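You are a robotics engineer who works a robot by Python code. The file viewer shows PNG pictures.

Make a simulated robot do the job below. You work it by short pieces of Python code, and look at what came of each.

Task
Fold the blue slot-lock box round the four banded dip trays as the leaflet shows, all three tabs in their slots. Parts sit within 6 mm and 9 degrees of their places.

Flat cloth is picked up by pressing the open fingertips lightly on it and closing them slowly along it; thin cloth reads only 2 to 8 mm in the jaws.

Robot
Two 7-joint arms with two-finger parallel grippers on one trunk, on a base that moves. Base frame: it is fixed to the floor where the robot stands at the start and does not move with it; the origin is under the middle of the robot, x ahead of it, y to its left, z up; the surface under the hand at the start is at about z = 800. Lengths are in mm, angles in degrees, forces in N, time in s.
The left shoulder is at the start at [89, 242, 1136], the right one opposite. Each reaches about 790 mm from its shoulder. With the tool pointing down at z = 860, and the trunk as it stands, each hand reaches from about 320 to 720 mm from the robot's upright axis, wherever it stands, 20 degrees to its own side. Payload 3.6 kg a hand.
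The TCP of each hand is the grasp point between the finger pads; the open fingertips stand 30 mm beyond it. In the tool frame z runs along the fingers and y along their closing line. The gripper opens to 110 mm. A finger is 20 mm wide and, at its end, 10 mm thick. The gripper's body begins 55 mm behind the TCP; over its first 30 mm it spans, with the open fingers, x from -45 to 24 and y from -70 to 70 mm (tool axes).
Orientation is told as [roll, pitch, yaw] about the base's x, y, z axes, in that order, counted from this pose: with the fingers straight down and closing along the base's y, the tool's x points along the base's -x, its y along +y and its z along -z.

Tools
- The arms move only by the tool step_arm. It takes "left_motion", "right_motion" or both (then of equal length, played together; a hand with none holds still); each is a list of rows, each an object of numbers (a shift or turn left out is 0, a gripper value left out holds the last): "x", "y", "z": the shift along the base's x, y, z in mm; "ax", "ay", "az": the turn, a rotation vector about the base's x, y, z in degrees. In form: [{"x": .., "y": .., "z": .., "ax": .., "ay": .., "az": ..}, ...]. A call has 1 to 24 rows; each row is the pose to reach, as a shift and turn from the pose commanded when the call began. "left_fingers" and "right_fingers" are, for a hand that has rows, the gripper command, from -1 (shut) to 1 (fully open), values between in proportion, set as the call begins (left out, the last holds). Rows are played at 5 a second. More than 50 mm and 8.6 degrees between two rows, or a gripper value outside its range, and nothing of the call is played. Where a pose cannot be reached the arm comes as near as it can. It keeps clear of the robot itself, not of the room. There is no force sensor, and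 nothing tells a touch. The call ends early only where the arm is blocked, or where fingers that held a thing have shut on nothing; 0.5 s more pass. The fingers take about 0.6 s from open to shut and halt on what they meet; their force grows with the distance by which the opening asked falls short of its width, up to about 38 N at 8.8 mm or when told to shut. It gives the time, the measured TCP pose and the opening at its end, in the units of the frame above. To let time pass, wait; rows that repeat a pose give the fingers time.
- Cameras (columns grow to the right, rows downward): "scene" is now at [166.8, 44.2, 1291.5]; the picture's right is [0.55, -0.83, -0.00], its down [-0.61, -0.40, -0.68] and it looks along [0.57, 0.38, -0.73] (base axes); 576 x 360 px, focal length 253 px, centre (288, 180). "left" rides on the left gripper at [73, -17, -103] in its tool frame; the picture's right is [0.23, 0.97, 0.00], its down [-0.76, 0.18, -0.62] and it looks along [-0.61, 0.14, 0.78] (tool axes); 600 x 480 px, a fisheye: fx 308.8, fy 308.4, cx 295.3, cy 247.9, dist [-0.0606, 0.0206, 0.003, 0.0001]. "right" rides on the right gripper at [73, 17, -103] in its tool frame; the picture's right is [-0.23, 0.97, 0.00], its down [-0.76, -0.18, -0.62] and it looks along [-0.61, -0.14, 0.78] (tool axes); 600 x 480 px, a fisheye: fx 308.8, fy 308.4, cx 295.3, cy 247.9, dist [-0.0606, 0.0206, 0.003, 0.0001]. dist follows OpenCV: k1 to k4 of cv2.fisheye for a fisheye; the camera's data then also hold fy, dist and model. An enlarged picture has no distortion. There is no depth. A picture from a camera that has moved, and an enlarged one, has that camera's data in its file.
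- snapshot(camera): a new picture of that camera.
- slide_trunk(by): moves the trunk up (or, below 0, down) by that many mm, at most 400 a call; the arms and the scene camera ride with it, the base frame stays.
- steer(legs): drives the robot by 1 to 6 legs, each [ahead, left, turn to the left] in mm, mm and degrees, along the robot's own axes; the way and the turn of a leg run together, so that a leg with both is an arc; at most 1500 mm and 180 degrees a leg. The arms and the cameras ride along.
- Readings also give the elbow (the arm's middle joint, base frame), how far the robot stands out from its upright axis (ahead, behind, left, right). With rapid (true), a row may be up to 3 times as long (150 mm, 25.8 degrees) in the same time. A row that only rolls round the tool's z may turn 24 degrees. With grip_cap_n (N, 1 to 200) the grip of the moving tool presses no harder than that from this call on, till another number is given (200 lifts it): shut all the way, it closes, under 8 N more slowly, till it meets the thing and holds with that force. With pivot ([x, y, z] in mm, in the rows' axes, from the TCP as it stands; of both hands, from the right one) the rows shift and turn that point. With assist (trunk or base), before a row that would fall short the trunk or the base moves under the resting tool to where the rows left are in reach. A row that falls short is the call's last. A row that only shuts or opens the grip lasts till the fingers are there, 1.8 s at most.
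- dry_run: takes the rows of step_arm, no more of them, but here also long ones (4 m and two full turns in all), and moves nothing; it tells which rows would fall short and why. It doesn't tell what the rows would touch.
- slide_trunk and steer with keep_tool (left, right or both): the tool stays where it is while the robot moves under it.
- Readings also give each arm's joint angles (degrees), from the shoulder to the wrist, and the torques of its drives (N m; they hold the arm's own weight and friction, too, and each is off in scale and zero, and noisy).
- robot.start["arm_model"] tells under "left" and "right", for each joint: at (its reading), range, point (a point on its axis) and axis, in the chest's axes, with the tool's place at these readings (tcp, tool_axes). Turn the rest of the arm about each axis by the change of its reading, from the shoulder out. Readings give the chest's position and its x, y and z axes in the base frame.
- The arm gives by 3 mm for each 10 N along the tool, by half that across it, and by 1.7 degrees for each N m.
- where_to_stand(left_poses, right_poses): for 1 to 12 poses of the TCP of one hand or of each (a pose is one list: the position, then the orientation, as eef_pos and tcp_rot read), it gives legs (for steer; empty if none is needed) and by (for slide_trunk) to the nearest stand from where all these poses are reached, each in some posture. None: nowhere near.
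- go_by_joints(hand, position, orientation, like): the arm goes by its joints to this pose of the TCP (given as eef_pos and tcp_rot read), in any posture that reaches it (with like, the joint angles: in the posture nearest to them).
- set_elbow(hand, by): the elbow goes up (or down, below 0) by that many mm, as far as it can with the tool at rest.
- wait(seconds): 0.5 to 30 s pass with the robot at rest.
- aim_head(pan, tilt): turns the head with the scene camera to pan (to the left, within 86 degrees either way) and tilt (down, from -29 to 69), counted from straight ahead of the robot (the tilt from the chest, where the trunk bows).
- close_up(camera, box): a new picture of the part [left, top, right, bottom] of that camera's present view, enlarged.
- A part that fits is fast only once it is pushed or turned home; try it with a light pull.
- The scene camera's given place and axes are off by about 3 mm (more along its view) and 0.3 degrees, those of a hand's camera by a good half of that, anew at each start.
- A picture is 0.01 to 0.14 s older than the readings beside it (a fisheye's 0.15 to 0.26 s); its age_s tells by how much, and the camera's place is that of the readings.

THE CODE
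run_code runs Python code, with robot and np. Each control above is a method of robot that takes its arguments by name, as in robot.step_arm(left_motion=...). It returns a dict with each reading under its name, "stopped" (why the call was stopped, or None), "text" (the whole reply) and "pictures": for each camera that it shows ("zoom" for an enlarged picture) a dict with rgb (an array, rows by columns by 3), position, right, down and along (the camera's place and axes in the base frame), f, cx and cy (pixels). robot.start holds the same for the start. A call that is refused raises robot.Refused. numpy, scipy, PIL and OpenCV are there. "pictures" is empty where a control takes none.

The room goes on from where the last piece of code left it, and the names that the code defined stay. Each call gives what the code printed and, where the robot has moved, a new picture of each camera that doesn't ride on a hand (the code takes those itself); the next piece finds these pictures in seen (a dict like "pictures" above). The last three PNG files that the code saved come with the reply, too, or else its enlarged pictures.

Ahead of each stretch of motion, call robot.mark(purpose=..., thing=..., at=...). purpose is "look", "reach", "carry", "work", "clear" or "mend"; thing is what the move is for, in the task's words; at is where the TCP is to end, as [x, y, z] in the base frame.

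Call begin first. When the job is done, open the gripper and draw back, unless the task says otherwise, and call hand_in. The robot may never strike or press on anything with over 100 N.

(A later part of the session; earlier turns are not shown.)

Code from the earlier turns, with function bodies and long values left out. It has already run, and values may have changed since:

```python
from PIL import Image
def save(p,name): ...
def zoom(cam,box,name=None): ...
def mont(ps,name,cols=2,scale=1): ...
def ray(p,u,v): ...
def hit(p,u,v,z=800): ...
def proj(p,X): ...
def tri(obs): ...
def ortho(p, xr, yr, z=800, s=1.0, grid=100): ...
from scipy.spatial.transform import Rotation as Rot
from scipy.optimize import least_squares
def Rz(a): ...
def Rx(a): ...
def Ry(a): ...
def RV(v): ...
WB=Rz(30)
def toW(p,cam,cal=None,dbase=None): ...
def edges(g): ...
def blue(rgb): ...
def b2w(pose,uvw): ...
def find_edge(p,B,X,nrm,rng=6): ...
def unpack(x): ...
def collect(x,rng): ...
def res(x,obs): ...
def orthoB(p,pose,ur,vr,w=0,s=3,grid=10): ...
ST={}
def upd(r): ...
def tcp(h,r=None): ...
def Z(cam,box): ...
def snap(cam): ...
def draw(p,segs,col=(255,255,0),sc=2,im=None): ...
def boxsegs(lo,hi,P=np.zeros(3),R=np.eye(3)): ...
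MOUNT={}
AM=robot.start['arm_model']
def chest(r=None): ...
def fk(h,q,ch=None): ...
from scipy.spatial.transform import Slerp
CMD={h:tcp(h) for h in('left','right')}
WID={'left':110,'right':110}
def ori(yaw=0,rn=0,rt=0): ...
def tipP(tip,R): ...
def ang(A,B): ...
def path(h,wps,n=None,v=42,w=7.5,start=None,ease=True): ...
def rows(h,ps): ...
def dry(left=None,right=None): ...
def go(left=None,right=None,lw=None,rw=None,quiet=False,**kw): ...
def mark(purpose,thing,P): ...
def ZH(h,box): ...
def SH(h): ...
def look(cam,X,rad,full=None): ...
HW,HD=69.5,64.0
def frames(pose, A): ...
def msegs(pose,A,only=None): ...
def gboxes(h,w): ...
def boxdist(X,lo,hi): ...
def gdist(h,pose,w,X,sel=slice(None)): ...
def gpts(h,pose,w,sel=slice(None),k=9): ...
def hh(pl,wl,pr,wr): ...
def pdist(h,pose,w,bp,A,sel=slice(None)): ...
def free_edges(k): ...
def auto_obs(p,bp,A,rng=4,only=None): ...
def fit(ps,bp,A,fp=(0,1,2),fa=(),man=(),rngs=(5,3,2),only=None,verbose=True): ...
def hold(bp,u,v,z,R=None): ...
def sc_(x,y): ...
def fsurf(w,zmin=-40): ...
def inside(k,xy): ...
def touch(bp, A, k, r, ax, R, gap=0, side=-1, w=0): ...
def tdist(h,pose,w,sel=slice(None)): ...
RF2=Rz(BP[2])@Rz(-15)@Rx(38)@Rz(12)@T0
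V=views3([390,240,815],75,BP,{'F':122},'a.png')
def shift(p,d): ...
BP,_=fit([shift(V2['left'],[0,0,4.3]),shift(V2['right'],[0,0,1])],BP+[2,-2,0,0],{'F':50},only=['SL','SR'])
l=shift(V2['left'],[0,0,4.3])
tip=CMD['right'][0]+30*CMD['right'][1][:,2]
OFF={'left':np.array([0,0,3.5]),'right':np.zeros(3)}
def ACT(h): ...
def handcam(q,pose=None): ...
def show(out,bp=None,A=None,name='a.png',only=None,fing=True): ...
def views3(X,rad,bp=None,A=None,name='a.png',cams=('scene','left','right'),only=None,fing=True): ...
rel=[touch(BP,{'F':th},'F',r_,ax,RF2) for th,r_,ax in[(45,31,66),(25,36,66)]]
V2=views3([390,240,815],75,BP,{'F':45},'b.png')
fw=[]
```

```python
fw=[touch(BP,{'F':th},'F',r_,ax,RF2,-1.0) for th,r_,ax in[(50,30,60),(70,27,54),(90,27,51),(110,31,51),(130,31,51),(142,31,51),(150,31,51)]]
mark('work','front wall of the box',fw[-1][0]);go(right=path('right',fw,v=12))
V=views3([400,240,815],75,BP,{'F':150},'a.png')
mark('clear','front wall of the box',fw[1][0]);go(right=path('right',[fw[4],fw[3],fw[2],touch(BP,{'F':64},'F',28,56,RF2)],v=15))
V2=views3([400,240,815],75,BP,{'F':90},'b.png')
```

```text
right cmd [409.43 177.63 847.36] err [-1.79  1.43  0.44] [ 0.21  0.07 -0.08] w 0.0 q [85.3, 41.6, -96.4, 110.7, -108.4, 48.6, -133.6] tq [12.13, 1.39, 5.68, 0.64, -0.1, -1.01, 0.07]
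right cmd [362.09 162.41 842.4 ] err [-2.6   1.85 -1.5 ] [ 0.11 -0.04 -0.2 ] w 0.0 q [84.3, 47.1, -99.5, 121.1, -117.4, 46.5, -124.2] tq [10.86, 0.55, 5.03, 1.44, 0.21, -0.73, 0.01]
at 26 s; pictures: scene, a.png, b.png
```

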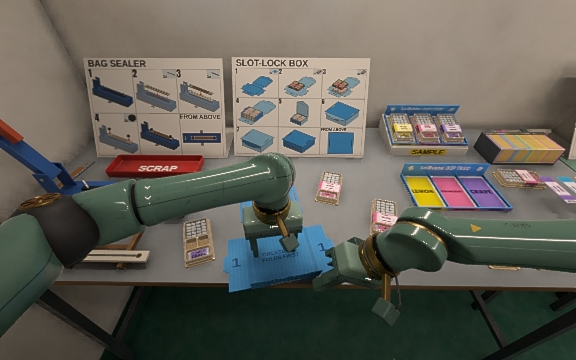

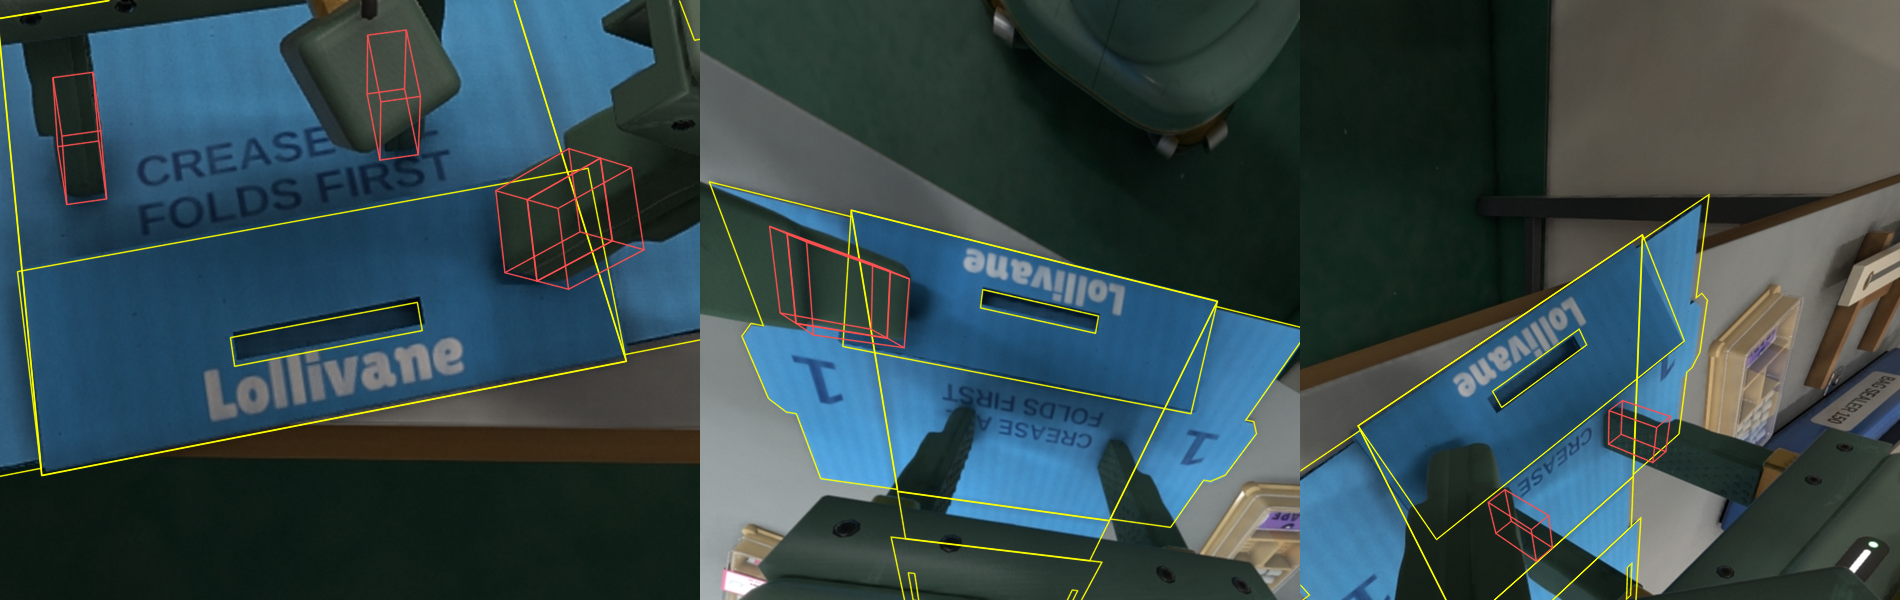

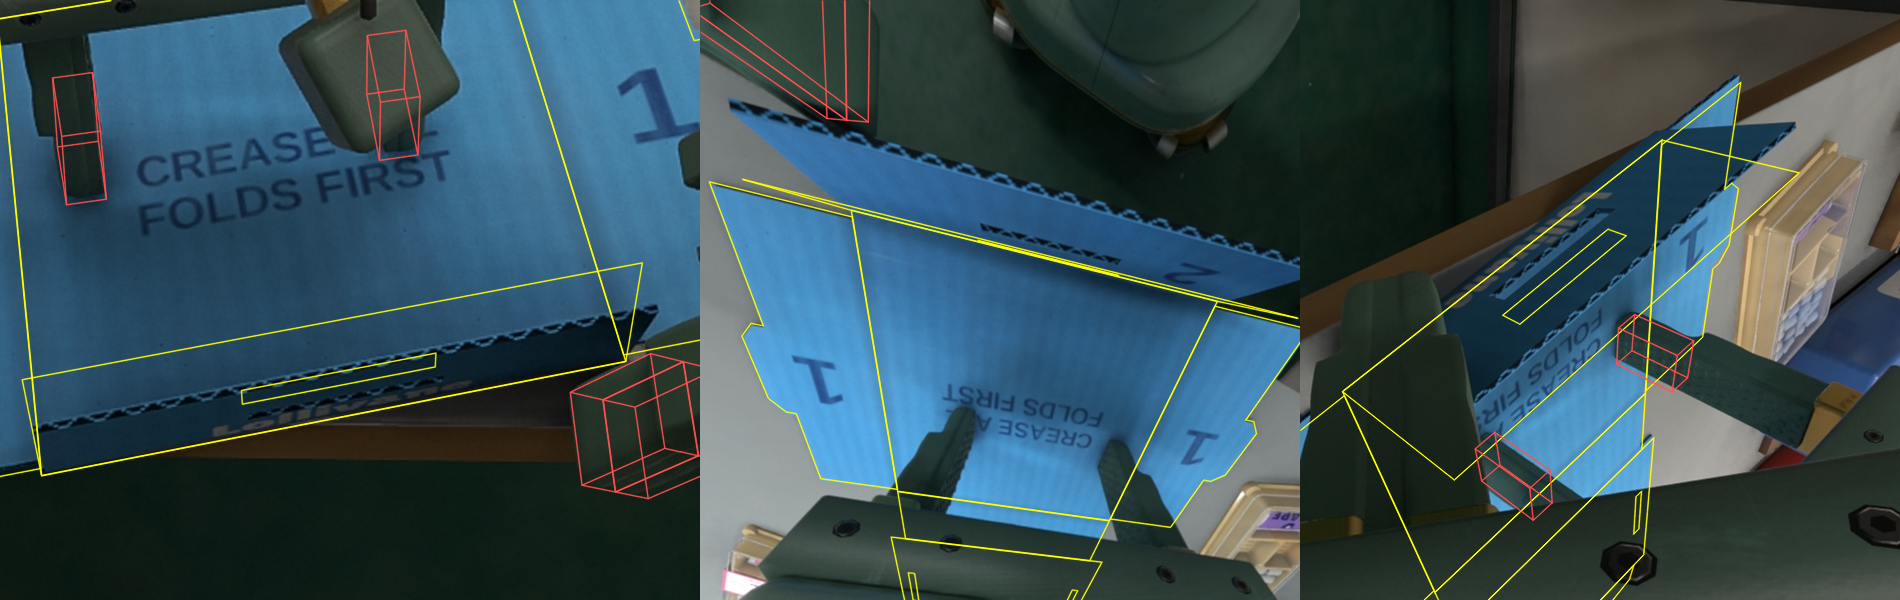

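```python
BP,_=fit([V2['left']],BP,{'F':76},only=['SL','SR'],fp=(0,1,2,3));BPl=BP.copy();BP[3]=800.75
fit([V2['left']],BPl,{'F':76},fp=(),fa=['F'],only=['F'])
fit([],BPl,{'F':150},fp=(),fa=['F'],man=[(V['left'],'F',(44.8,HW),(145,345)),(V['left'],'F',(44.8,-HW),(490,413))],rngs=(2,))
fw=[touch(BP,{'F':th},'F',r_,ax,RF2,-1.0) for th,r_,ax in[(90,27,52),(110,31,52),(130,31,52),(150,31,52),(162,31,52),(173,31,52)]]
print([(round(hh(ACT('left'),70,q,0)),tdist('right',q,0)) for q in fw],touch.c)
mark('work','front wall of the box',fw[-1][0]);go(right=path('right',fw,v=12))
V=views3([400,240,815],75,BP,{'F':173},'a.png')
mark('clear','front wall of the box',fw[0][0]);go(right=path('right',[fw[3],fw[2],fw[1],fw[0],touch(BP,{'F':70},'F',28,56,RF2)],v=15))
V2=views3([400,240,815],75,BP,{'F':88},'b.png')
```

```text
fit [441.23 254.71  12.15 800.23] {'F': 76} n {'SL': 11, 'SR': 13} rms 0.18
fit [441.23 254.71  12.15 800.23] {'F': 76.0} n {'F': 9} rms 0.34
fit [441.23 254.71  12.15 800.23] {'F': 150.3} n {'F': 8} rms 0.46
[(29, 20.9), (21, 26.1), (17, 23.7), (15, 16.4), (14, 9.9), (14, 2.9)] [20.05 58.62]
right cmd [417.32 178.34 833.89] err [-2.06  0.72  1.11] [ 0.31  0.08 -0.07] w 0.0 q [84.7, 40.4, -97.5, 107.7, -106.9, 46.8, -135.4] tq [11.79, 0.12, 5.14, 0.67, 0.07, -0.65, 0.1]
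right cmd [366.25 163.25 845.8 ] err [-1.6   0.34 -0.2 ] [ 0.21 -0.03 -0.18] w 0.0 q [84.6, 47.0, -98.7, 120.8, -116.3, 47.3, -125.2] tq [10.76, 0.19, 5.28, 1.34, 0.24, -0.62, -0.01]
at 29 s; pictures: scene, a.png, b.png
```

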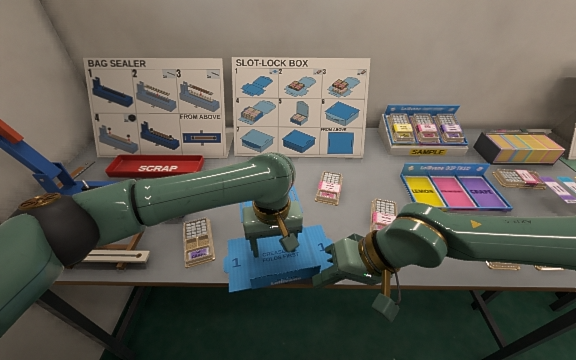

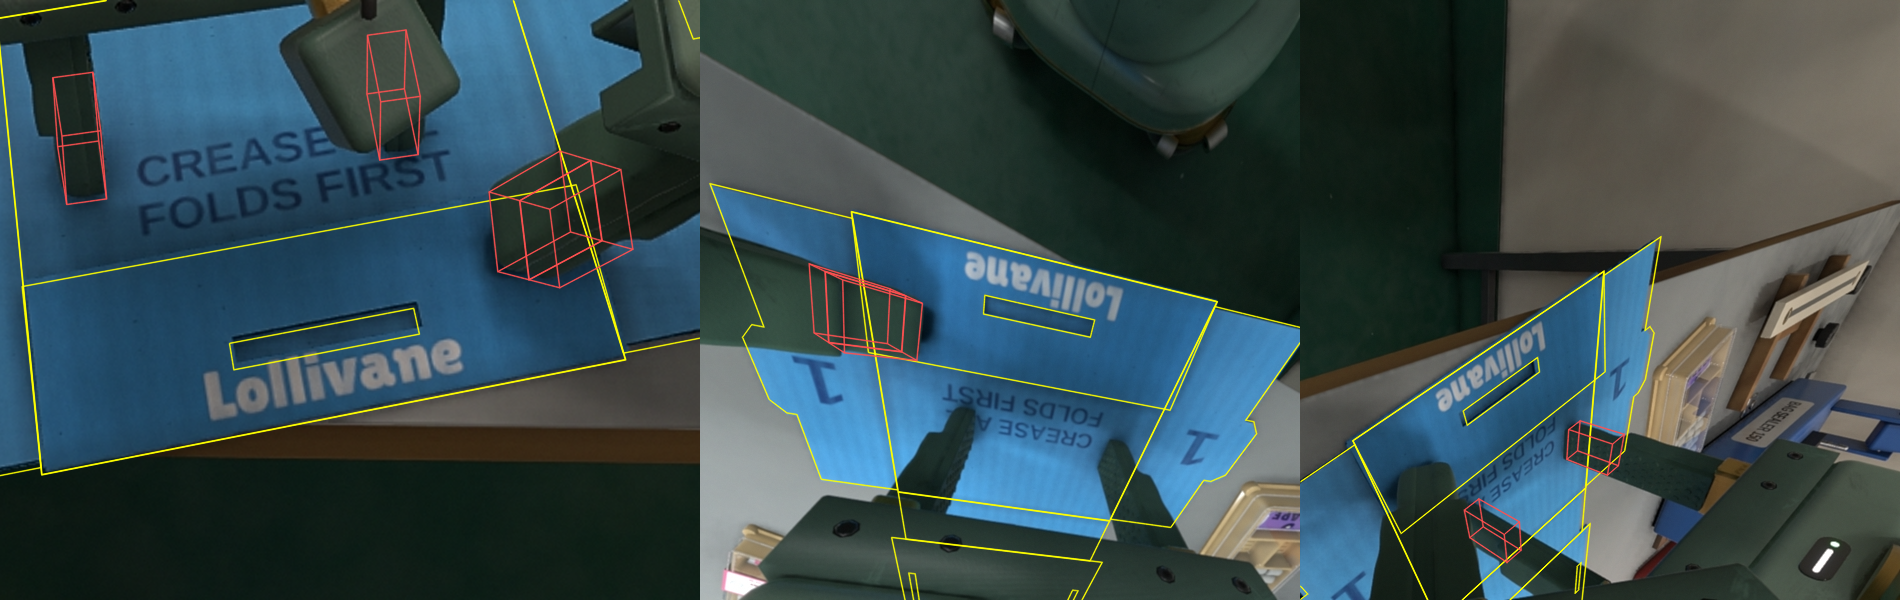

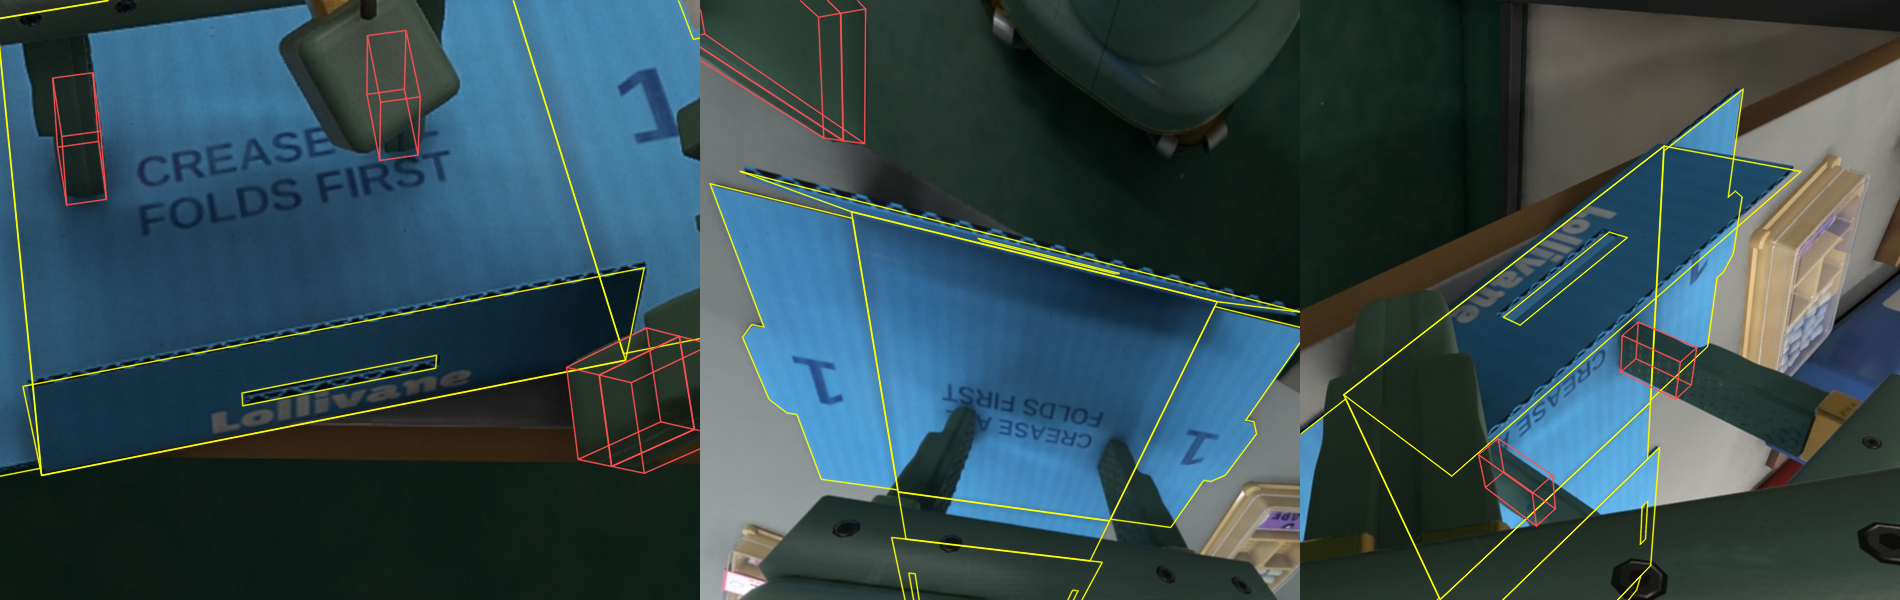

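```python
AN={'F':87}
def ik(h,pose,q0,ch=None):
    rg=np.array(AM[h]['range']);mid=rg.mean(1);hr=(rg[:,1]-rg[:,0])/2
    def f(q):
        P,Rr,_,_=fk(h,q,ch);return np.r_[P-pose[0],3*Rot.from_matrix(Rr@pose[1].T).as_rotvec(degrees=True),.03*(q-q0),.5*((q-mid)/hr)**5]
    so=least_squares(f,np.clip(q0,rg[:,0]+1.1,rg[:,1]-1.1),bounds=(rg[:,0]+1,rg[:,1]-1),max_nfev=30);return so.x,np.linalg.norm(so.fun[:6])
def ikseq(h,wps,q=None,start=None,ch=None):
    q=np.array(ST[h+'_joint angles'] if q is None else q,float);prev=start or CMD[h]
    for name,w in wps:
        em=0
        for p in path(h,[w],v=50,w=15,start=prev,ease=False): q,e=ik(h,p,q,ch);em=max(e,em)
        pts=fk(h,q,ch)[2];print(name,np.round(q),'err %.1f'%em,'elbow',np.round(pts[3]),'wrist',np.round(pts[5]));prev=w
    return q
def grip(bp,A,k,r,ax,zdir,flip=False,off=0):
    # pinch of panel k: tip centre at (r,ax), fingers along zdir=(radial,axial); tool y = inner normal (or its opposite)
    o,M=frames(bp,A)[k];z=M@np.r_[zdir,0];z/=np.linalg.norm(z);y=M[:,2]*(-1 if flip else 1)
    return tipP(o+M@[r,ax,off],np.stack([np.cross(y,z),y,z],1))
sd=lambda a:np.sin(np.radians(a));cd=lambda a:np.cos(np.radians(a))
BPW=np.array([408,258,0,800.75])
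gF=lambda bp,A:grip(bp,A,'F',17,-50,(-sd(24),cd(24)))
print(gF(BP,AN),tdist('left',gF(BP,AN),30),tdist('left',gF(BPW,AN),0))
AV={'K':45,'Lid':45}
wipe=tipP(frames(BPW,AV)['Fl'][0]+[0,0,15],ori(-90))
Ls=[('up',(CMD['left'][0]+[-20,20,70],ori(-20,rn=-15))),('F',gF(BP,AN)),('FW',gF(BPW,AN)),('wipe',wipe),('FW',gF(BPW,AN))]
ikseq('left',Ls);print(dry(left=[w for n,w in Ls]))
for flip in(False,True):
    gL=lambda A,r=122,d=45:grip(BPW,A,'Lid',r,-60,(-sd(d),cd(d)),flip)
    print(flip,gL({},20,0)[1][:,0])
    yw=0 if gL({},20,0)[1][0,0]<0 else -180
    Rs=[('mid',tipP([430,150,900],ori(yw/2,rn=45))),('fork',tipP([540,180,830],ori(yw,rn=55))),('45',gL({'K':25,'Lid':20},100,15)),('vert',gL(AV,98)),('K0',gL({'K':0,'Lid':110})),('Lid',gL({'K':0,'Lid':157})),('K90',gL({'K':90,'Lid':67})),('K',gL({'K':159,'Lid':0})),('rest',gL({'K':80,'Lid':75}))]
    ikseq('right',Rs);print([tdist('right',w,0) for n,w in Rs]);print(dry(right=[w for n,w in Rs]))
```

```text
(array([360.87, 316.59, 829.91]), array([[-0.04,  0.98,  0.21],
       [ 0.41,  0.21, -0.89],
       [-0.91,  0.05, -0.41]])) 9.4 24.7
up [  79.   28.  -72.  103.  111. -106.   83.] err 0.0 elbow [ 304.  594. 1034.] wrist [ 430.  337. 1082.]
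F [ 29.  49. -48. 117. 101. -41. -44.] err 0.0 elbow [119. 692. 930.] wrist [320. 485. 907.]
FW [ 30.  50. -45. 113. 121. -56. -57.] err 0.0 elbow [120. 697. 936.] wrist [338. 509. 907.]
wipe [ 105.    9.  -83.   72.  133. -122.   14.] err 0.0 elbow [ 346.  496. 1157.] wrist [ 504.  258. 1200.]
FW [ 28.  49. -43. 113. 120. -57. -56.] err 0.0 elbow [117. 693. 931.] wrist [338. 509. 907.]
every row is in reach
False [-1.  0.  0.]
mid [  88.   51.  -87.  108.  -86.   57. -149.] err 0.0 elbow [ 255. -235. 1084.] wrist [ 430.   -6. 1056.]
fork [  69.   32.  -67.   74.  -90.   65. -171.] err 15.6 elbow [ 283. -151.  994.] wrist [524.   8. 965.]
45 [  78.   37.  -82.   90.  -90.   25. -171.] err 125.4 elbow [ 287. -175. 1032.] wrist [479.  38. 992.]
vert [ 129.   20. -146.   89. -158.  -41.  -87.] err 114.5 elbow [ 316.  -99. 1255.] wrist [ 504.   42. 1086.]
K0 [ 129.   28. -142.  110. -163.   -6. -120.] err 0.0 elbow [ 301. -143. 1248.] wrist [ 422.   42. 1062.]
Lid [ 109.   42. -128.  121. -163.   15. -171.] err 98.4 elbow [ 291. -200. 1150.] wrist [354.  36. 995.]
K90 [ 120.   43. -130.  136. -163.   29. -171.] err 98.5 elbow [ 279. -205. 1197.] wrist [ 300.   46. 1054.]
K [ 119.   38. -132.  139. -163.   34. -171.] err 122.7 elbow [ 293. -187. 1195.] wrist [ 276.   58. 1041.]
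rest [ 119.   43. -129.  135. -163.   28. -171.] err 105.8 elbow [ 278. -208. 1192.] wrist [ 306.   43. 1052.]
[92.9, 21.8, 39.0, 123.8, 105.3, 16.9, 75.4, 75.7, 74.6]
right hand would fall short: row 2, 3, 4, 5, 6, 7, 8, 9 (row 2: joint 7 at its end (1 is at the shoulder); short by 31.0 mm and 2.0 degrees; another posture of the arm reaches the last pose; with assist the robot looks for a place from which the rows are in reach)
True [1. 0. 0.]
mid [ 85.  51. -84. 108. -89.  59. -59.] err 0.0 elbow [ 254. -234. 1076.] wrist [ 430.   -6. 1056.]
fork [ 77.  31. -82.  67. -69.  62.  -4.] err 0.0 elbow [ 300. -147. 1025.] wrist [540.  -0. 956.]
45 [ 80.   6. -73.  11. -65. 108. -97.] err 10.9 elbow [ 335.  -15. 1031.] wrist [609. -15. 936.]
vert [ 87.  35. -78.  89. -90.  69. -65.] err 0.1 elbow [ 305. -168. 1074.] wrist [ 504.   42. 1086.]
K0 [  81.   44.  -78.  110. -111.   52.  -50.] err 0.0 elbow [ 274. -206. 1056.] wrist [ 422.   42. 1062.]
Lid [   9.   30.  -34.  127. -163.   37.  -85.] err 0.2 elbow [  57. -154.  855.] wrist [262.  42. 909.]
K90 [  -5.   13.  -20.  141. -163.   59. -112.] err 0.2 elbow [-19. -74. 832.] wrist [217.  42. 954.]
K [ -18.   15.  -21.  140. -157.   45. -118.] err 0.0 elbow [-83. -83. 854.] wrist [171.  42. 916.]
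rest [  -4.    7.  -16.  140. -163.   68. -119.] err 1.1 elbow [-14. -41. 827.] wrist [229.  41. 962.]
[92.9, 21.8, 34.5, 123.8, 105.3, 21.0, 83.1, 75.7, 80.4]
right hand would fall short: row 2, 3, 4 (row 2: joint 7 at its end (1 is at the shoulder); short by 74.0 mm and 147.0 degrees; another posture of the arm reaches the last pose; with assist the robot looks for a place from which the rows are in reach)
at 29 s; pictures: scene
```

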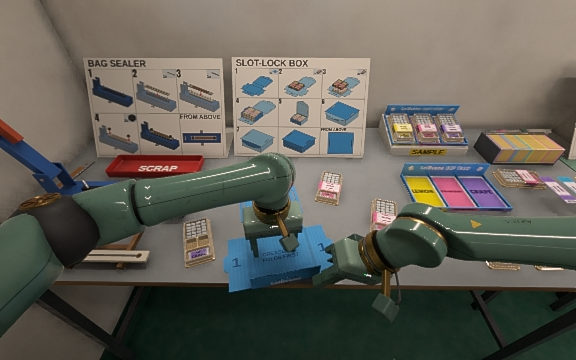

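```python
def rows(h,ps):
    P0,R0=CMD[h];out=[];prev=np.zeros(3)
    for P,Rr in ps:
        d=WB@(P-P0);a=WB@Rot.from_matrix(Rr@R0.T).as_rotvec(degrees=True);n=np.linalg.norm(a)
        if n>1e-6: a=min((a,a*(1-360/n)),key=lambda b:np.linalg.norm(b-prev))
        prev=a;out.append(dict(zip(('x','y','z','ax','ay','az'),[round(float(k),3) for k in np.r_[d,a]])))
    return out
print(dry(right=[w for n,w in Rs]))
ww=[touch(BP,{'F':th},'F',r_,ax,RF2,gap,side=1) for th,r_,ax,gap in[(87,40,54,4),(70,38,54,0),(45,36,54,0),(20,35,54,0),(0,35,54,0)]]
up=[(CMD['right'][0]+[2,0,34],RF2),(ww[0][0]+[-10,-2,22],RF2),(ww[0][0]+[0,0,16],RF2)]
p1=path('right',up+ww,v=13)
print([(pdist('right',q,0,BP,AN)['F'],round(hh(ACT('left'),70,q,0)),tdist('right',q,0)) for q in p1])
mark('work','front wall of the box',ww[-1][0]);go(right=p1)
V=views3([400,240,815],75,BP,{'F':0},'a.png')
wR=tipP([345,135,870],RF2)
mark('clear','front wall of the box',wR[0]);go(right=path('right',[(ww[3][0]+[0,-3,0],RF2),(ww[2][0]+[-3,-10,4],RF2),wR],v=16))
V2=views3([400,240,815],75,BP,{'F':87},'b.png')
```

```text
right hand would fall short: row 3 (row 3: the arm is stretched; short by 7.0 mm and 6.0 degrees; another posture of the arm reaches the last pose; with assist the robot looks for a place from which the rows are in reach)
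[(10.4, 37, 25.3), (9.6, 37, 38.4), (9.5, 37, 47.8), (9.8, 37, 52.6), (10.5, 34, 55.1), (9.9, 31, 56.1), (7.5, 28, 49.4), (4.3, 20, 36.0), (-1.8, 20, 33.9), (-5.2, 27, 33.1), (1.9, 34, 29.9), (11.3, 35, 24.4), (18.4, 36, 16.6), (22.1, 37, 11.6), (23.4, 37, 10.2)]
right cmd [354.14 162.69 832.31] err [-2.13  0.    0.49] [ 0.21 -0.03 -0.18] w 0.0 q [83.3, 47.5, -100.4, 122.1, -119.8, 45.5, -122.4] tq [10.87, 0.04, 5.1, 1.6, 0.18, -0.62, -0.05]
right cmd [343.33 116.61 893.64] err [-0.92  1.86  0.06] [ 0.22 -0.13 -0.18] w 0.0 q [90.4, 58.7, -97.4, 130.5, -109.3, 51.1, -130.7] tq [9.4, -0.07, 4.9, 0.96, 0.28, -0.62, -0.06]
at 35 s; pictures: scene, a.png, b.png
```

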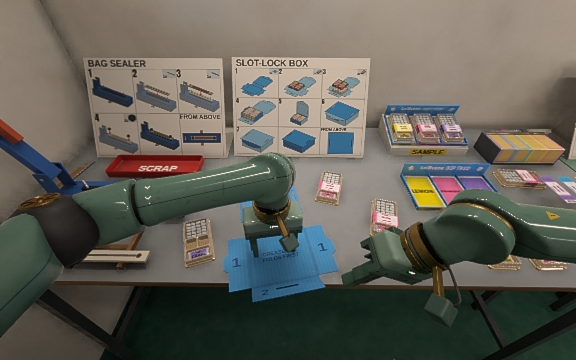

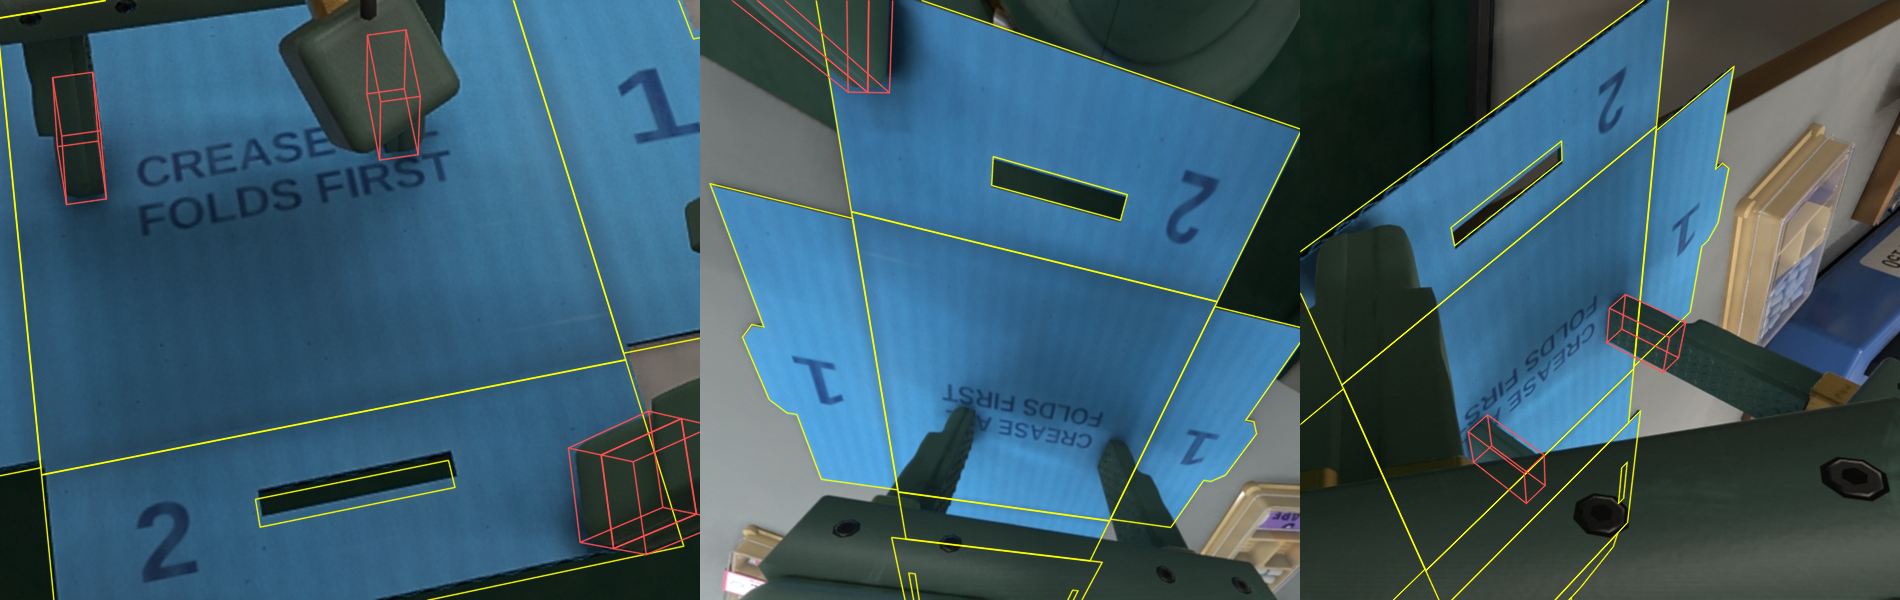

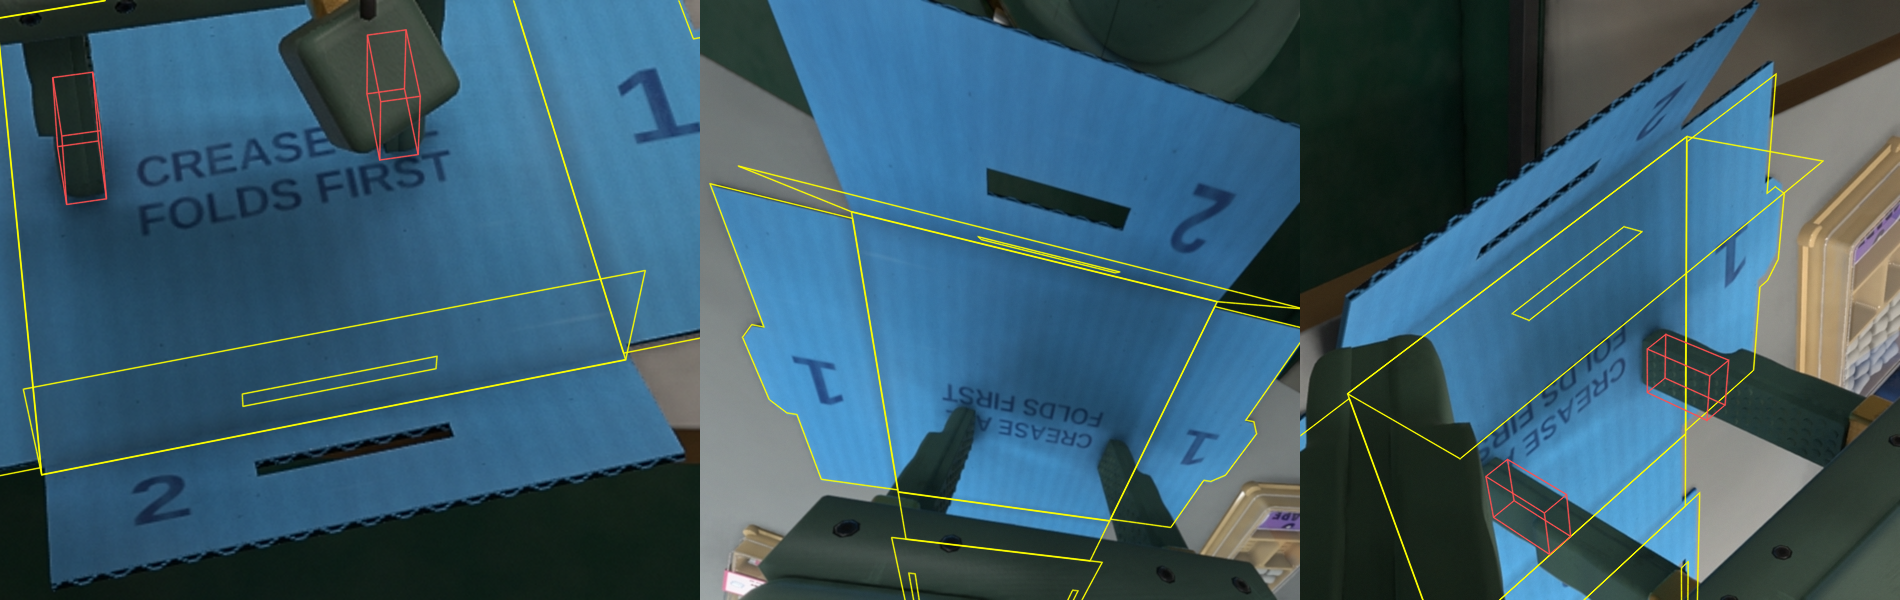

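```python
fit([V2['left']],BPl,{'F':28},fp=(),fa=['F'],only=['F']);fit([V['left']],BPl,{'F':2},fp=(),fa=['F'],only=['F'])
fw=[touch(BP,{'F':th},'F',r_,ax,RF2,g) for th,r_,ax,g in[(26,37,65,3),(50,30,60,-1),(70,27,54,-1),(90,27,52,-1),(106,31,52,-1),(120,31,52,-1)]]
p1=path('right',[(fw[0][0]+[-14,-22,6],RF2),fw[0]],v=20,ease=False)
print([(pdist('right',q,0,BP,{'F':28})['F'],tdist('right',q,0)) for q in p1])
p1+=path('right',fw[1:],v=12,start=fw[0])
mark('mend','front wall of the box',fw[-1][0]);go(right=p1)
V=views3([400,240,815],75,BP,{'F':120},'a.png')
e=touch(BP,{'F':52},'F',30,58,RF2);go(right=path('right',[fw[3],fw[2],e],v=15))
V2=views3([400,240,815],75,BP,{'F':60},'b.png')
```

```text
fit [441.23 254.71  12.15 800.23] {'F': 36.4} n {'F': 11} rms 0.30
fit [441.23 254.71  12.15 800.23] {'F': -0.8} n {'F': 10} rms 0.32
[(34.6, 46.1), (20.8, 33.6), (19.2, 30.6), (18.3, 29.2), (1.2, 16.6)]
right cmd [394.32 173.39 856.42] err [-1.61 -0.01 -0.32] [ 0.01  0.05 -0.01] w 0.0 q [86.8, 43.6, -97.6, 115.0, -110.2, 48.4, -129.9] tq [12.65, -0.17, 6.02, 0.8, -0.01, -1.07, 0.02]
right cmd [355.7  158.93 835.69] err [-2.11  1.69 -0.69] [ 0.11 -0.04 -0.2 ] w 0.0 q [83.1, 48.0, -99.8, 121.9, -118.8, 45.9, -123.9] tq [10.65, 1.23, 5.12, 1.39, 0.23, -0.76, -0.02]
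at 39 s; pictures: scene, a.png, b.png
```

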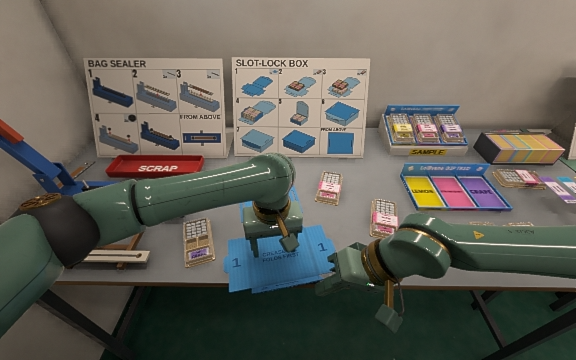

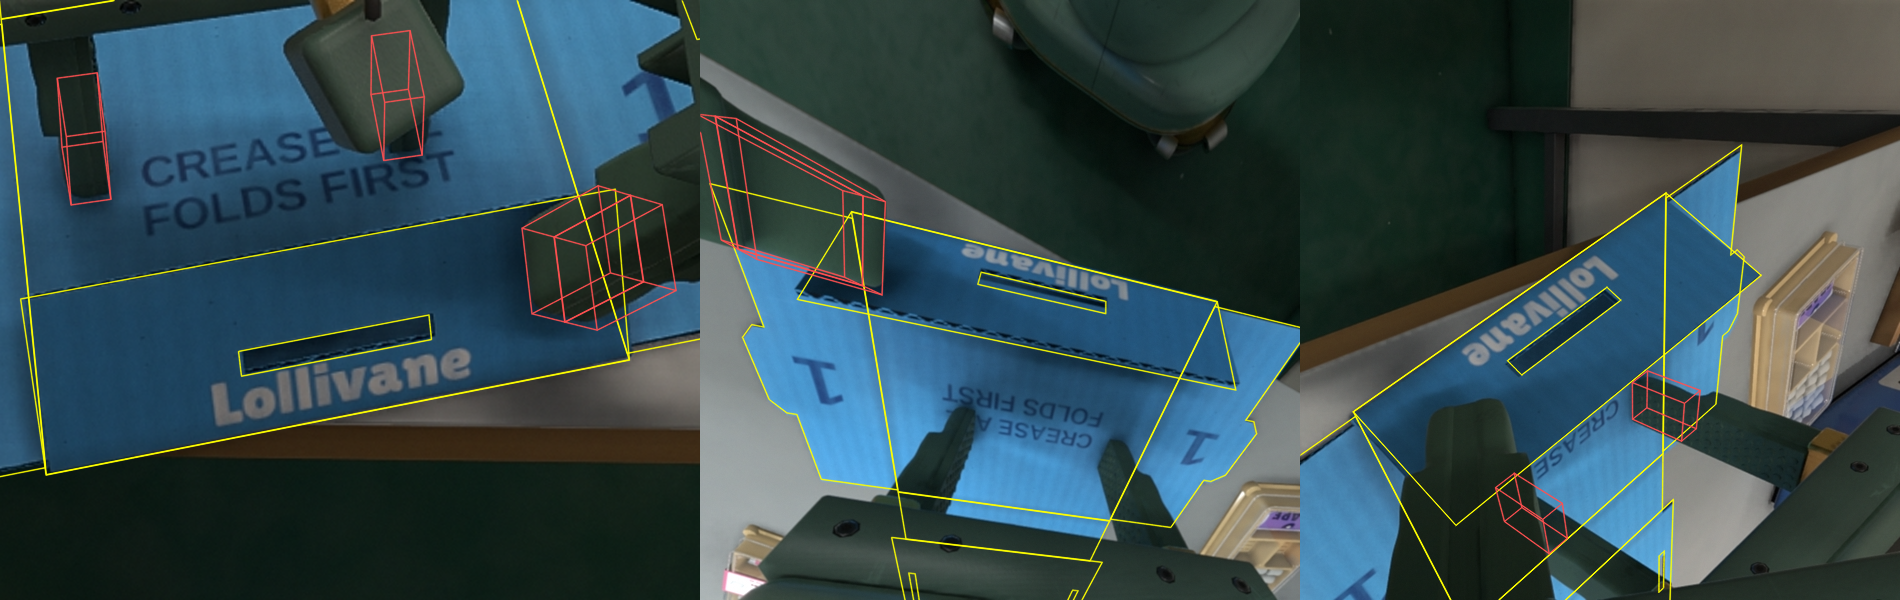

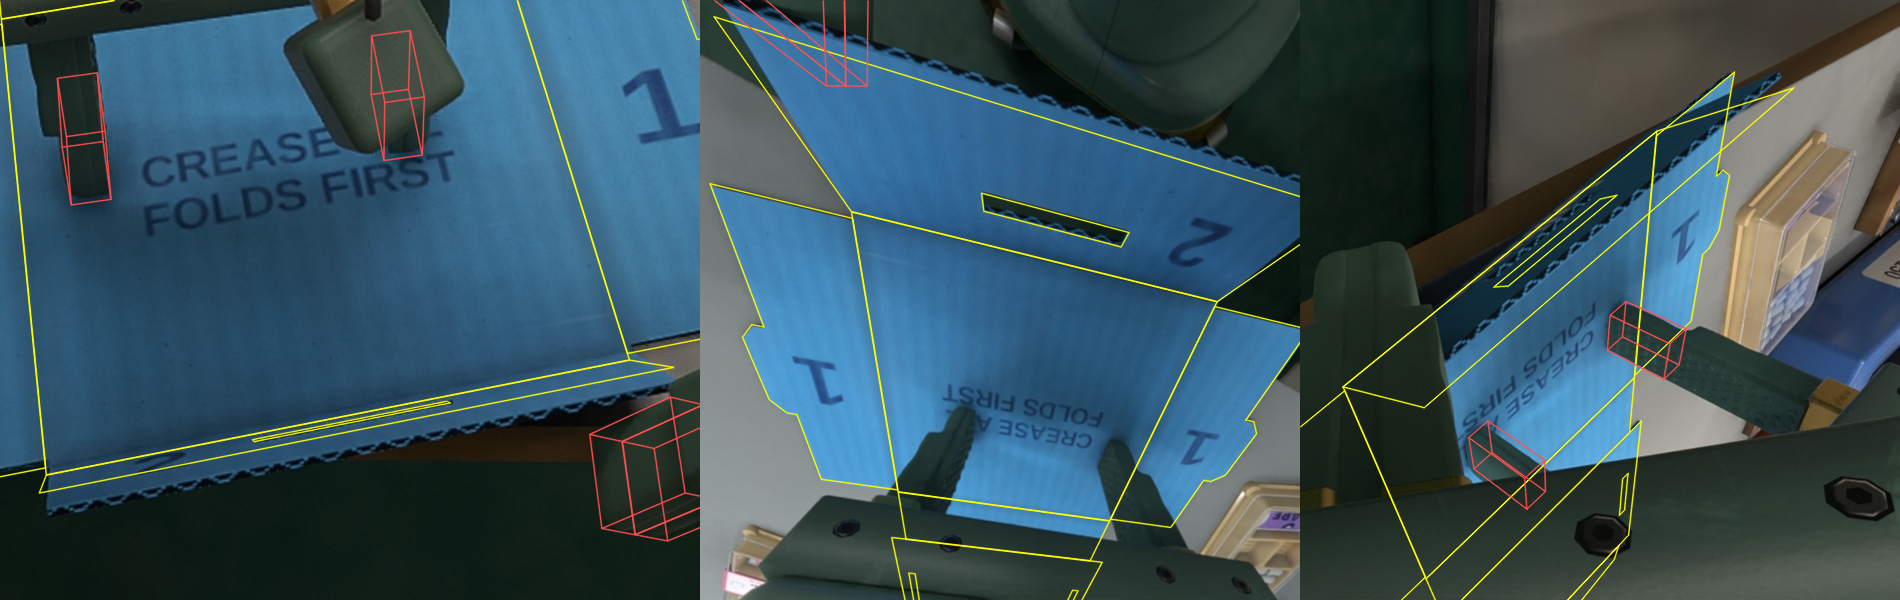

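```python
fit([V2['left']],BPl,{'F':57},fp=(),fa=['F'],only=['F'])
fw=[touch(BP,{'F':th},'F',r_,ax,RF2,-1.0) for th,r_,ax in[(70,27,54),(90,27,52),(110,31,52),(130,31,52),(150,32,52),(162,33,52),(174,34,52)]]
mark('mend','front wall of the box',fw[-1][0]);go(right=path('right',fw,v=13))
mark('clear','front wall of the box',wR[0]);go(right=path('right',[fw[4],fw[3],fw[2],fw[1],(fw[0][0]+[-4,-8,4],RF2),wR],v=18))
V2=views3([400,240,815],75,BP,{'F':88},'b.png')
```

```text
fit [441.23 254.71  12.15 800.23] {'F': 55.4} n {'F': 15} rms 0.35
right cmd [420.38 179.   833.86] err [-0.43 -0.22  1.24] [ 0.21  0.07 -0.08] w 0.0 q [84.5, 40.0, -97.1, 106.8, -106.3, 47.2, -136.4] tq [12.84, 0.45, 5.29, 0.84, -0.07, -0.77, -0.01]
right cmd [343.33 116.61 893.64] err [-1.79  0.75 -0.34] [ 0.11 -0.04 -0.2 ] w 0.0 q [90.8, 58.8, -98.3, 130.3, -109.0, 50.5, -130.8] tq [9.8, -0.15, 4.84, 0.67, 0.28, -0.7, -0.08]
at 44 s; pictures: scene, b.png
```

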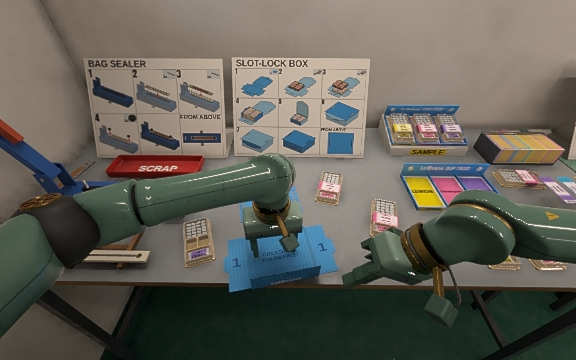

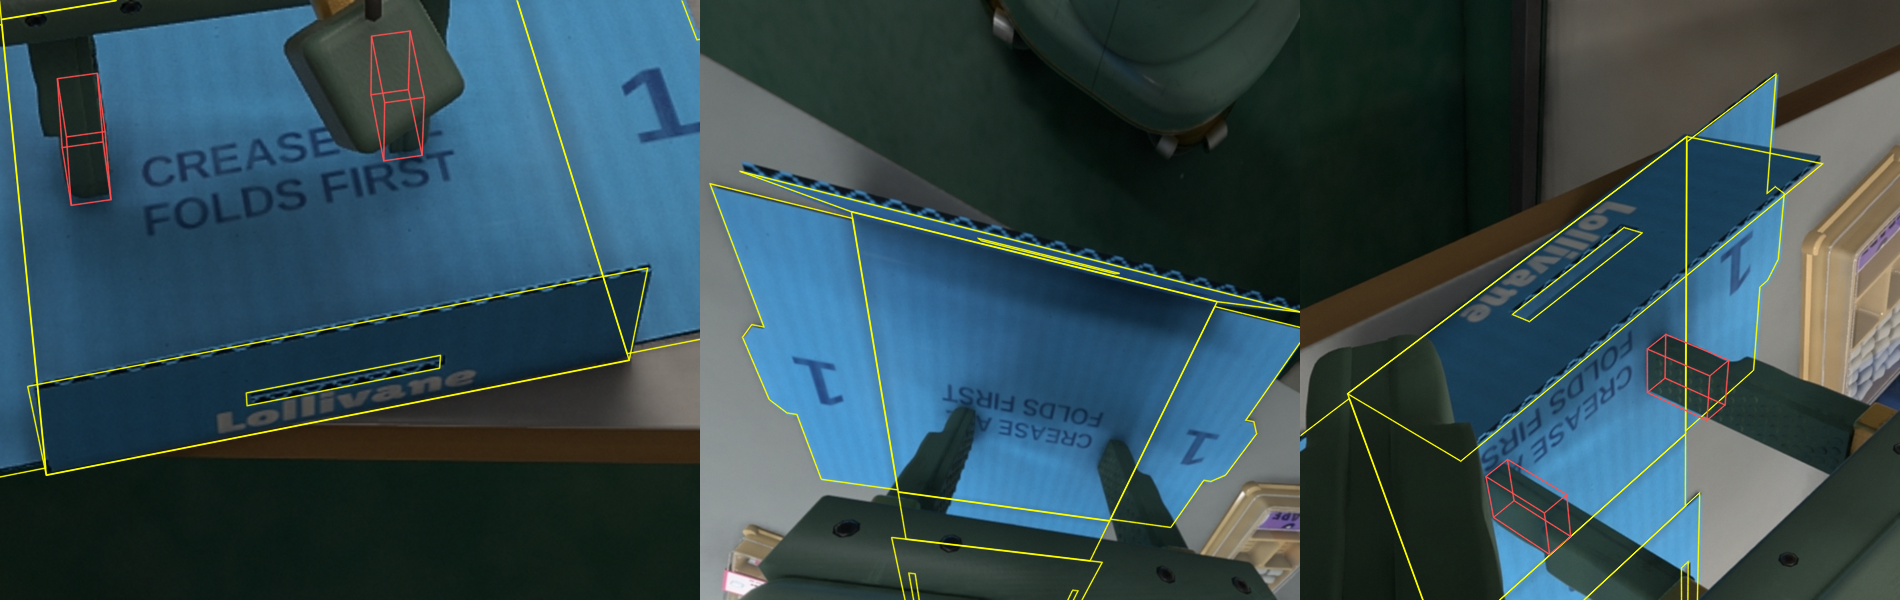

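```python
AN={'F':86}
OBS={'grape':((473,452,18),(62,35,26)),'rack':((460,665,0),(62,125,45)),'sealer':((595,680,0),(50,180,75)),'A':((657,122,-15),(62,35,26)),'B':((543,-3,-15),(62,35,26)),'disp':((648,-220,0),(72,128,20)),'head':((718,-220,0),(6,128,80)),'leaf':((880,220,0),(72,220,280))}
def odist(h,pose,w,skip=()):
    X=gpts(h,pose,w);d={k:boxdist((X-[c[0],c[1],800])@Rz(c[2]),(-s[0],-s[1],0),s).min() for k,(c,s) in OBS.items() if k not in skip};k=min(d,key=d.get);return k,round(float(d[k]))
def check(h,ps,w,bp=None,A=None,skip=(),other=None):
    for i,q in enumerate(ps):
        s=f'{i} {np.round(q[0]+30*q[1][:,2])} tab {tdist(h,q,w)} {odist(h,q,w,skip)}'
        if bp is not None:
            d=pdist(h,q,w,bp[i] if isinstance(bp,list) else bp,A[i] if isinstance(A,list) else A);s+=' '+str(sorted(d.items(),key=lambda a:a[1])[:3])
        if other is not None:
            o=other[min(i,len(other)-1)];s+=' hh %d'%(hh(q,w,o,WID['right']) if h=='left' else hh(o,WID['left'],q,w))
        print(s)
def back(q,d): return (q[0]-d*q[1][:,2],q[1])
def add(q,d): return (q[0]+np.array(d,float),q[1])
gF=lambda bp,A:grip(bp,A,'F',20,-42,(-sd(24),cd(24)))
g=gF(BP,AN);pre=back(g,42)
pl=path('left',[add(CMD['left'],[0,0,14])],n=2,ease=False)
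pl+=path('left',[tipP([415,300,885],ori(-35,rn=-18)),tipP([372,330,880],Slerp([0,1],Rot.from_matrix([ori(-35,rn=-18),g[1]]))(.8).as_matrix()),pre],start=pl[-1])
check('left',pl,60,BP,AN)
Rfork=ori(-180,rn=55)
pr=path('right',[tipP([410,130,900],ori(-90,rn=45)),tipP([520,150,880],Rfork)],n=24,ease=False)
print(ang(pr[1][1],pr[0][1]),ang(pr[-1][1],pr[-2][1]));check('right',pr[::3],40,BP,AN);print(dry(left=pl),dry(right=pr))
```

```text
0 [450. 268. 806.] tab 5.5 ('grape', 89) [('B', 4.0), ('SL', 17.6), ('SR', 40.0)]
1 [450. 268. 812.] tab 12.5 ('grape', 90) [('B', 11.0), ('SL', 20.5), ('SR', 41.4)]
2 [448. 271. 821.] tab 19.8 ('grape', 87) [('B', 18.3), ('SL', 23.2), ('K', 43.9)]
3 [444. 275. 835.] tab 32.6 ('grape', 85) [('B', 31.1), ('SL', 32.4), ('K', 50.0)]
4 [440. 279. 849.] tab 44.4 ('grape', 82) [('B', 42.9), ('SL', 43.1), ('F', 48.8)]
5 [435. 284. 861.] tab 54.7 ('grape', 81) [('F', 45.9), ('B', 53.2), ('SL', 53.2)]
6 [430. 288. 871.] tab 63.2 ('grape', 81) [('F', 46.3), ('SL', 61.7), ('B', 61.8)]
7 [425. 292. 879.] tab 69.3 ('grape', 81) [('F', 48.2), ('SL', 67.8), ('B', 68.2)]
8 [420. 297. 884.] tab 72.7 ('grape', 80) [('F', 49.7), ('SL', 71.2), ('B', 72.0)]
9 [414. 301. 885.] tab 73.0 ('grape', 78) [('F', 49.2), ('SL', 71.5), ('B', 72.7)]
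10 [410. 305. 886.] tab 72.5 ('grape', 76) [('F', 47.4), ('SL', 71.0), ('B', 72.8)]
11 [406. 310. 886.] tab 72.1 ('grape', 73) [('F', 45.3), ('SL', 70.6), ('B', 73.3)]
12 [401. 316. 886.] tab 71.8 ('grape', 70) [('F', 42.9), ('SL', 70.3), ('B', 74.0)]
13 [396. 321. 886.] tab 71.6 ('grape', 68) [('F', 40.3), ('SL', 70.1), ('B', 74.9)]
14 [390. 325. 885.] tab 71.3 ('grape', 67) [('F', 38.5), ('SL', 69.8), ('B', 75.6)]
15 [384. 328. 884.] tab 71.0 ('grape', 66) [('F', 37.7), ('SL', 69.5), ('B', 75.9)]
16 [378. 330. 882.] tab 70.5 ('grape', 67) [('F', 37.4), ('SL', 69.0), ('B', 75.5)]
17 [372. 330. 880.] tab 69.8 ('grape', 67) [('F', 37.2), ('SL', 68.3), ('B', 74.1)]
18 [366. 326. 866.] tab 57.5 ('grape', 60) [('F', 30.6), ('SL', 56.2), ('B', 60.6)]
19 [361. 322. 847.] tab 39.2 ('grape', 44) [('F', 28.3), ('SL', 37.8), ('B', 41.6)]
20 [359. 319. 838.] tab 30.7 ('grape', 36) [('SL', 29.3), ('F', 30.0), ('B', 32.7)]
7.865140050572899 7.865140050572919
0 [348. 134. 874.] tab 59.1 ('B', 126) [('F', 57.0), ('SR', 74.3), ('B', 89.5)]
1 [360. 131. 885.] tab 68.2 ('B', 132) [('F', 59.0), ('SR', 82.8), ('B', 97.3)]
2 [375. 129. 893.] tab 76.9 ('B', 138) [('F', 64.2), ('SR', 88.0), ('B', 101.5)]
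3 [393. 129. 898.] tab 85.5 ('B', 122) [('F', 69.2), ('SR', 90.7), ('B', 103.3)]
4 [413. 130. 900.] tab 91.4 ('B', 101) [('F', 68.0), ('SR', 90.8), ('B', 104.7)]
5 [436. 133. 899.] tab 81.6 ('B', 81) [('F', 69.5), ('SR', 81.1), ('B', 104.5)]
6 [465. 138. 895.] tab 71.4 ('B', 68) [('SR', 71.4), ('F', 81.8), ('B', 98.6)]
7 [497. 145. 887.] tab 61.6 ('B', 60) [('SR', 62.5), ('B', 90.2), ('K', 95.3)]
every row is in reach every row is in reach
at 44 s; pictures: scene
```

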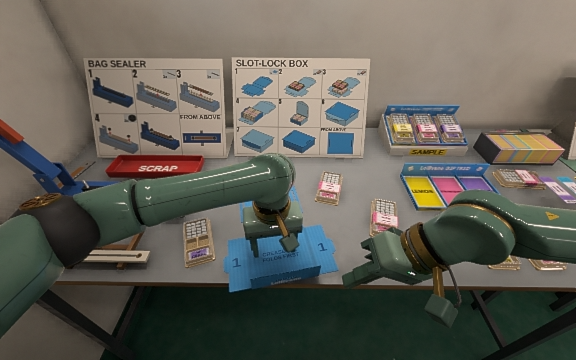

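```python
pr=path('right',[tipP([420,125,900],ori(-90,rn=45)),tipP([542,138,880],Rfork)],n=24,ease=False)
mark('reach','front wall of the box',g[0]);OFF['left']=np.zeros(3)
r=go(pl,pr,lw=30,rw=40)
V=views3([390,280,820],80,BP,AN,'a.png')
```

```text
left cmd [352.61 345.88 849.91] err [ 0.59 -0.51  1.29] [ 0.07  0.28 -0.04] w 30.1 q [20.5, 50.8, -35.2, 120.7, 105.1, -47.6, -44.4] tq [8.35, 5.38, 4.59, 3.94, 0.38, 0.48, -0.07]
right cmd [542.   113.43 897.21] err [-1.66  2.08  0.69] [-0.   0.2  0.1] w 40.2 q [84.7, 38.3, -86.6, 72.6, -63.7, 64.9, -4.8] tq [15.79, 1.46, 5.6, 0.78, 0.55, -0.12, 0.05]
at 49 s; pictures: scene, a.png
```

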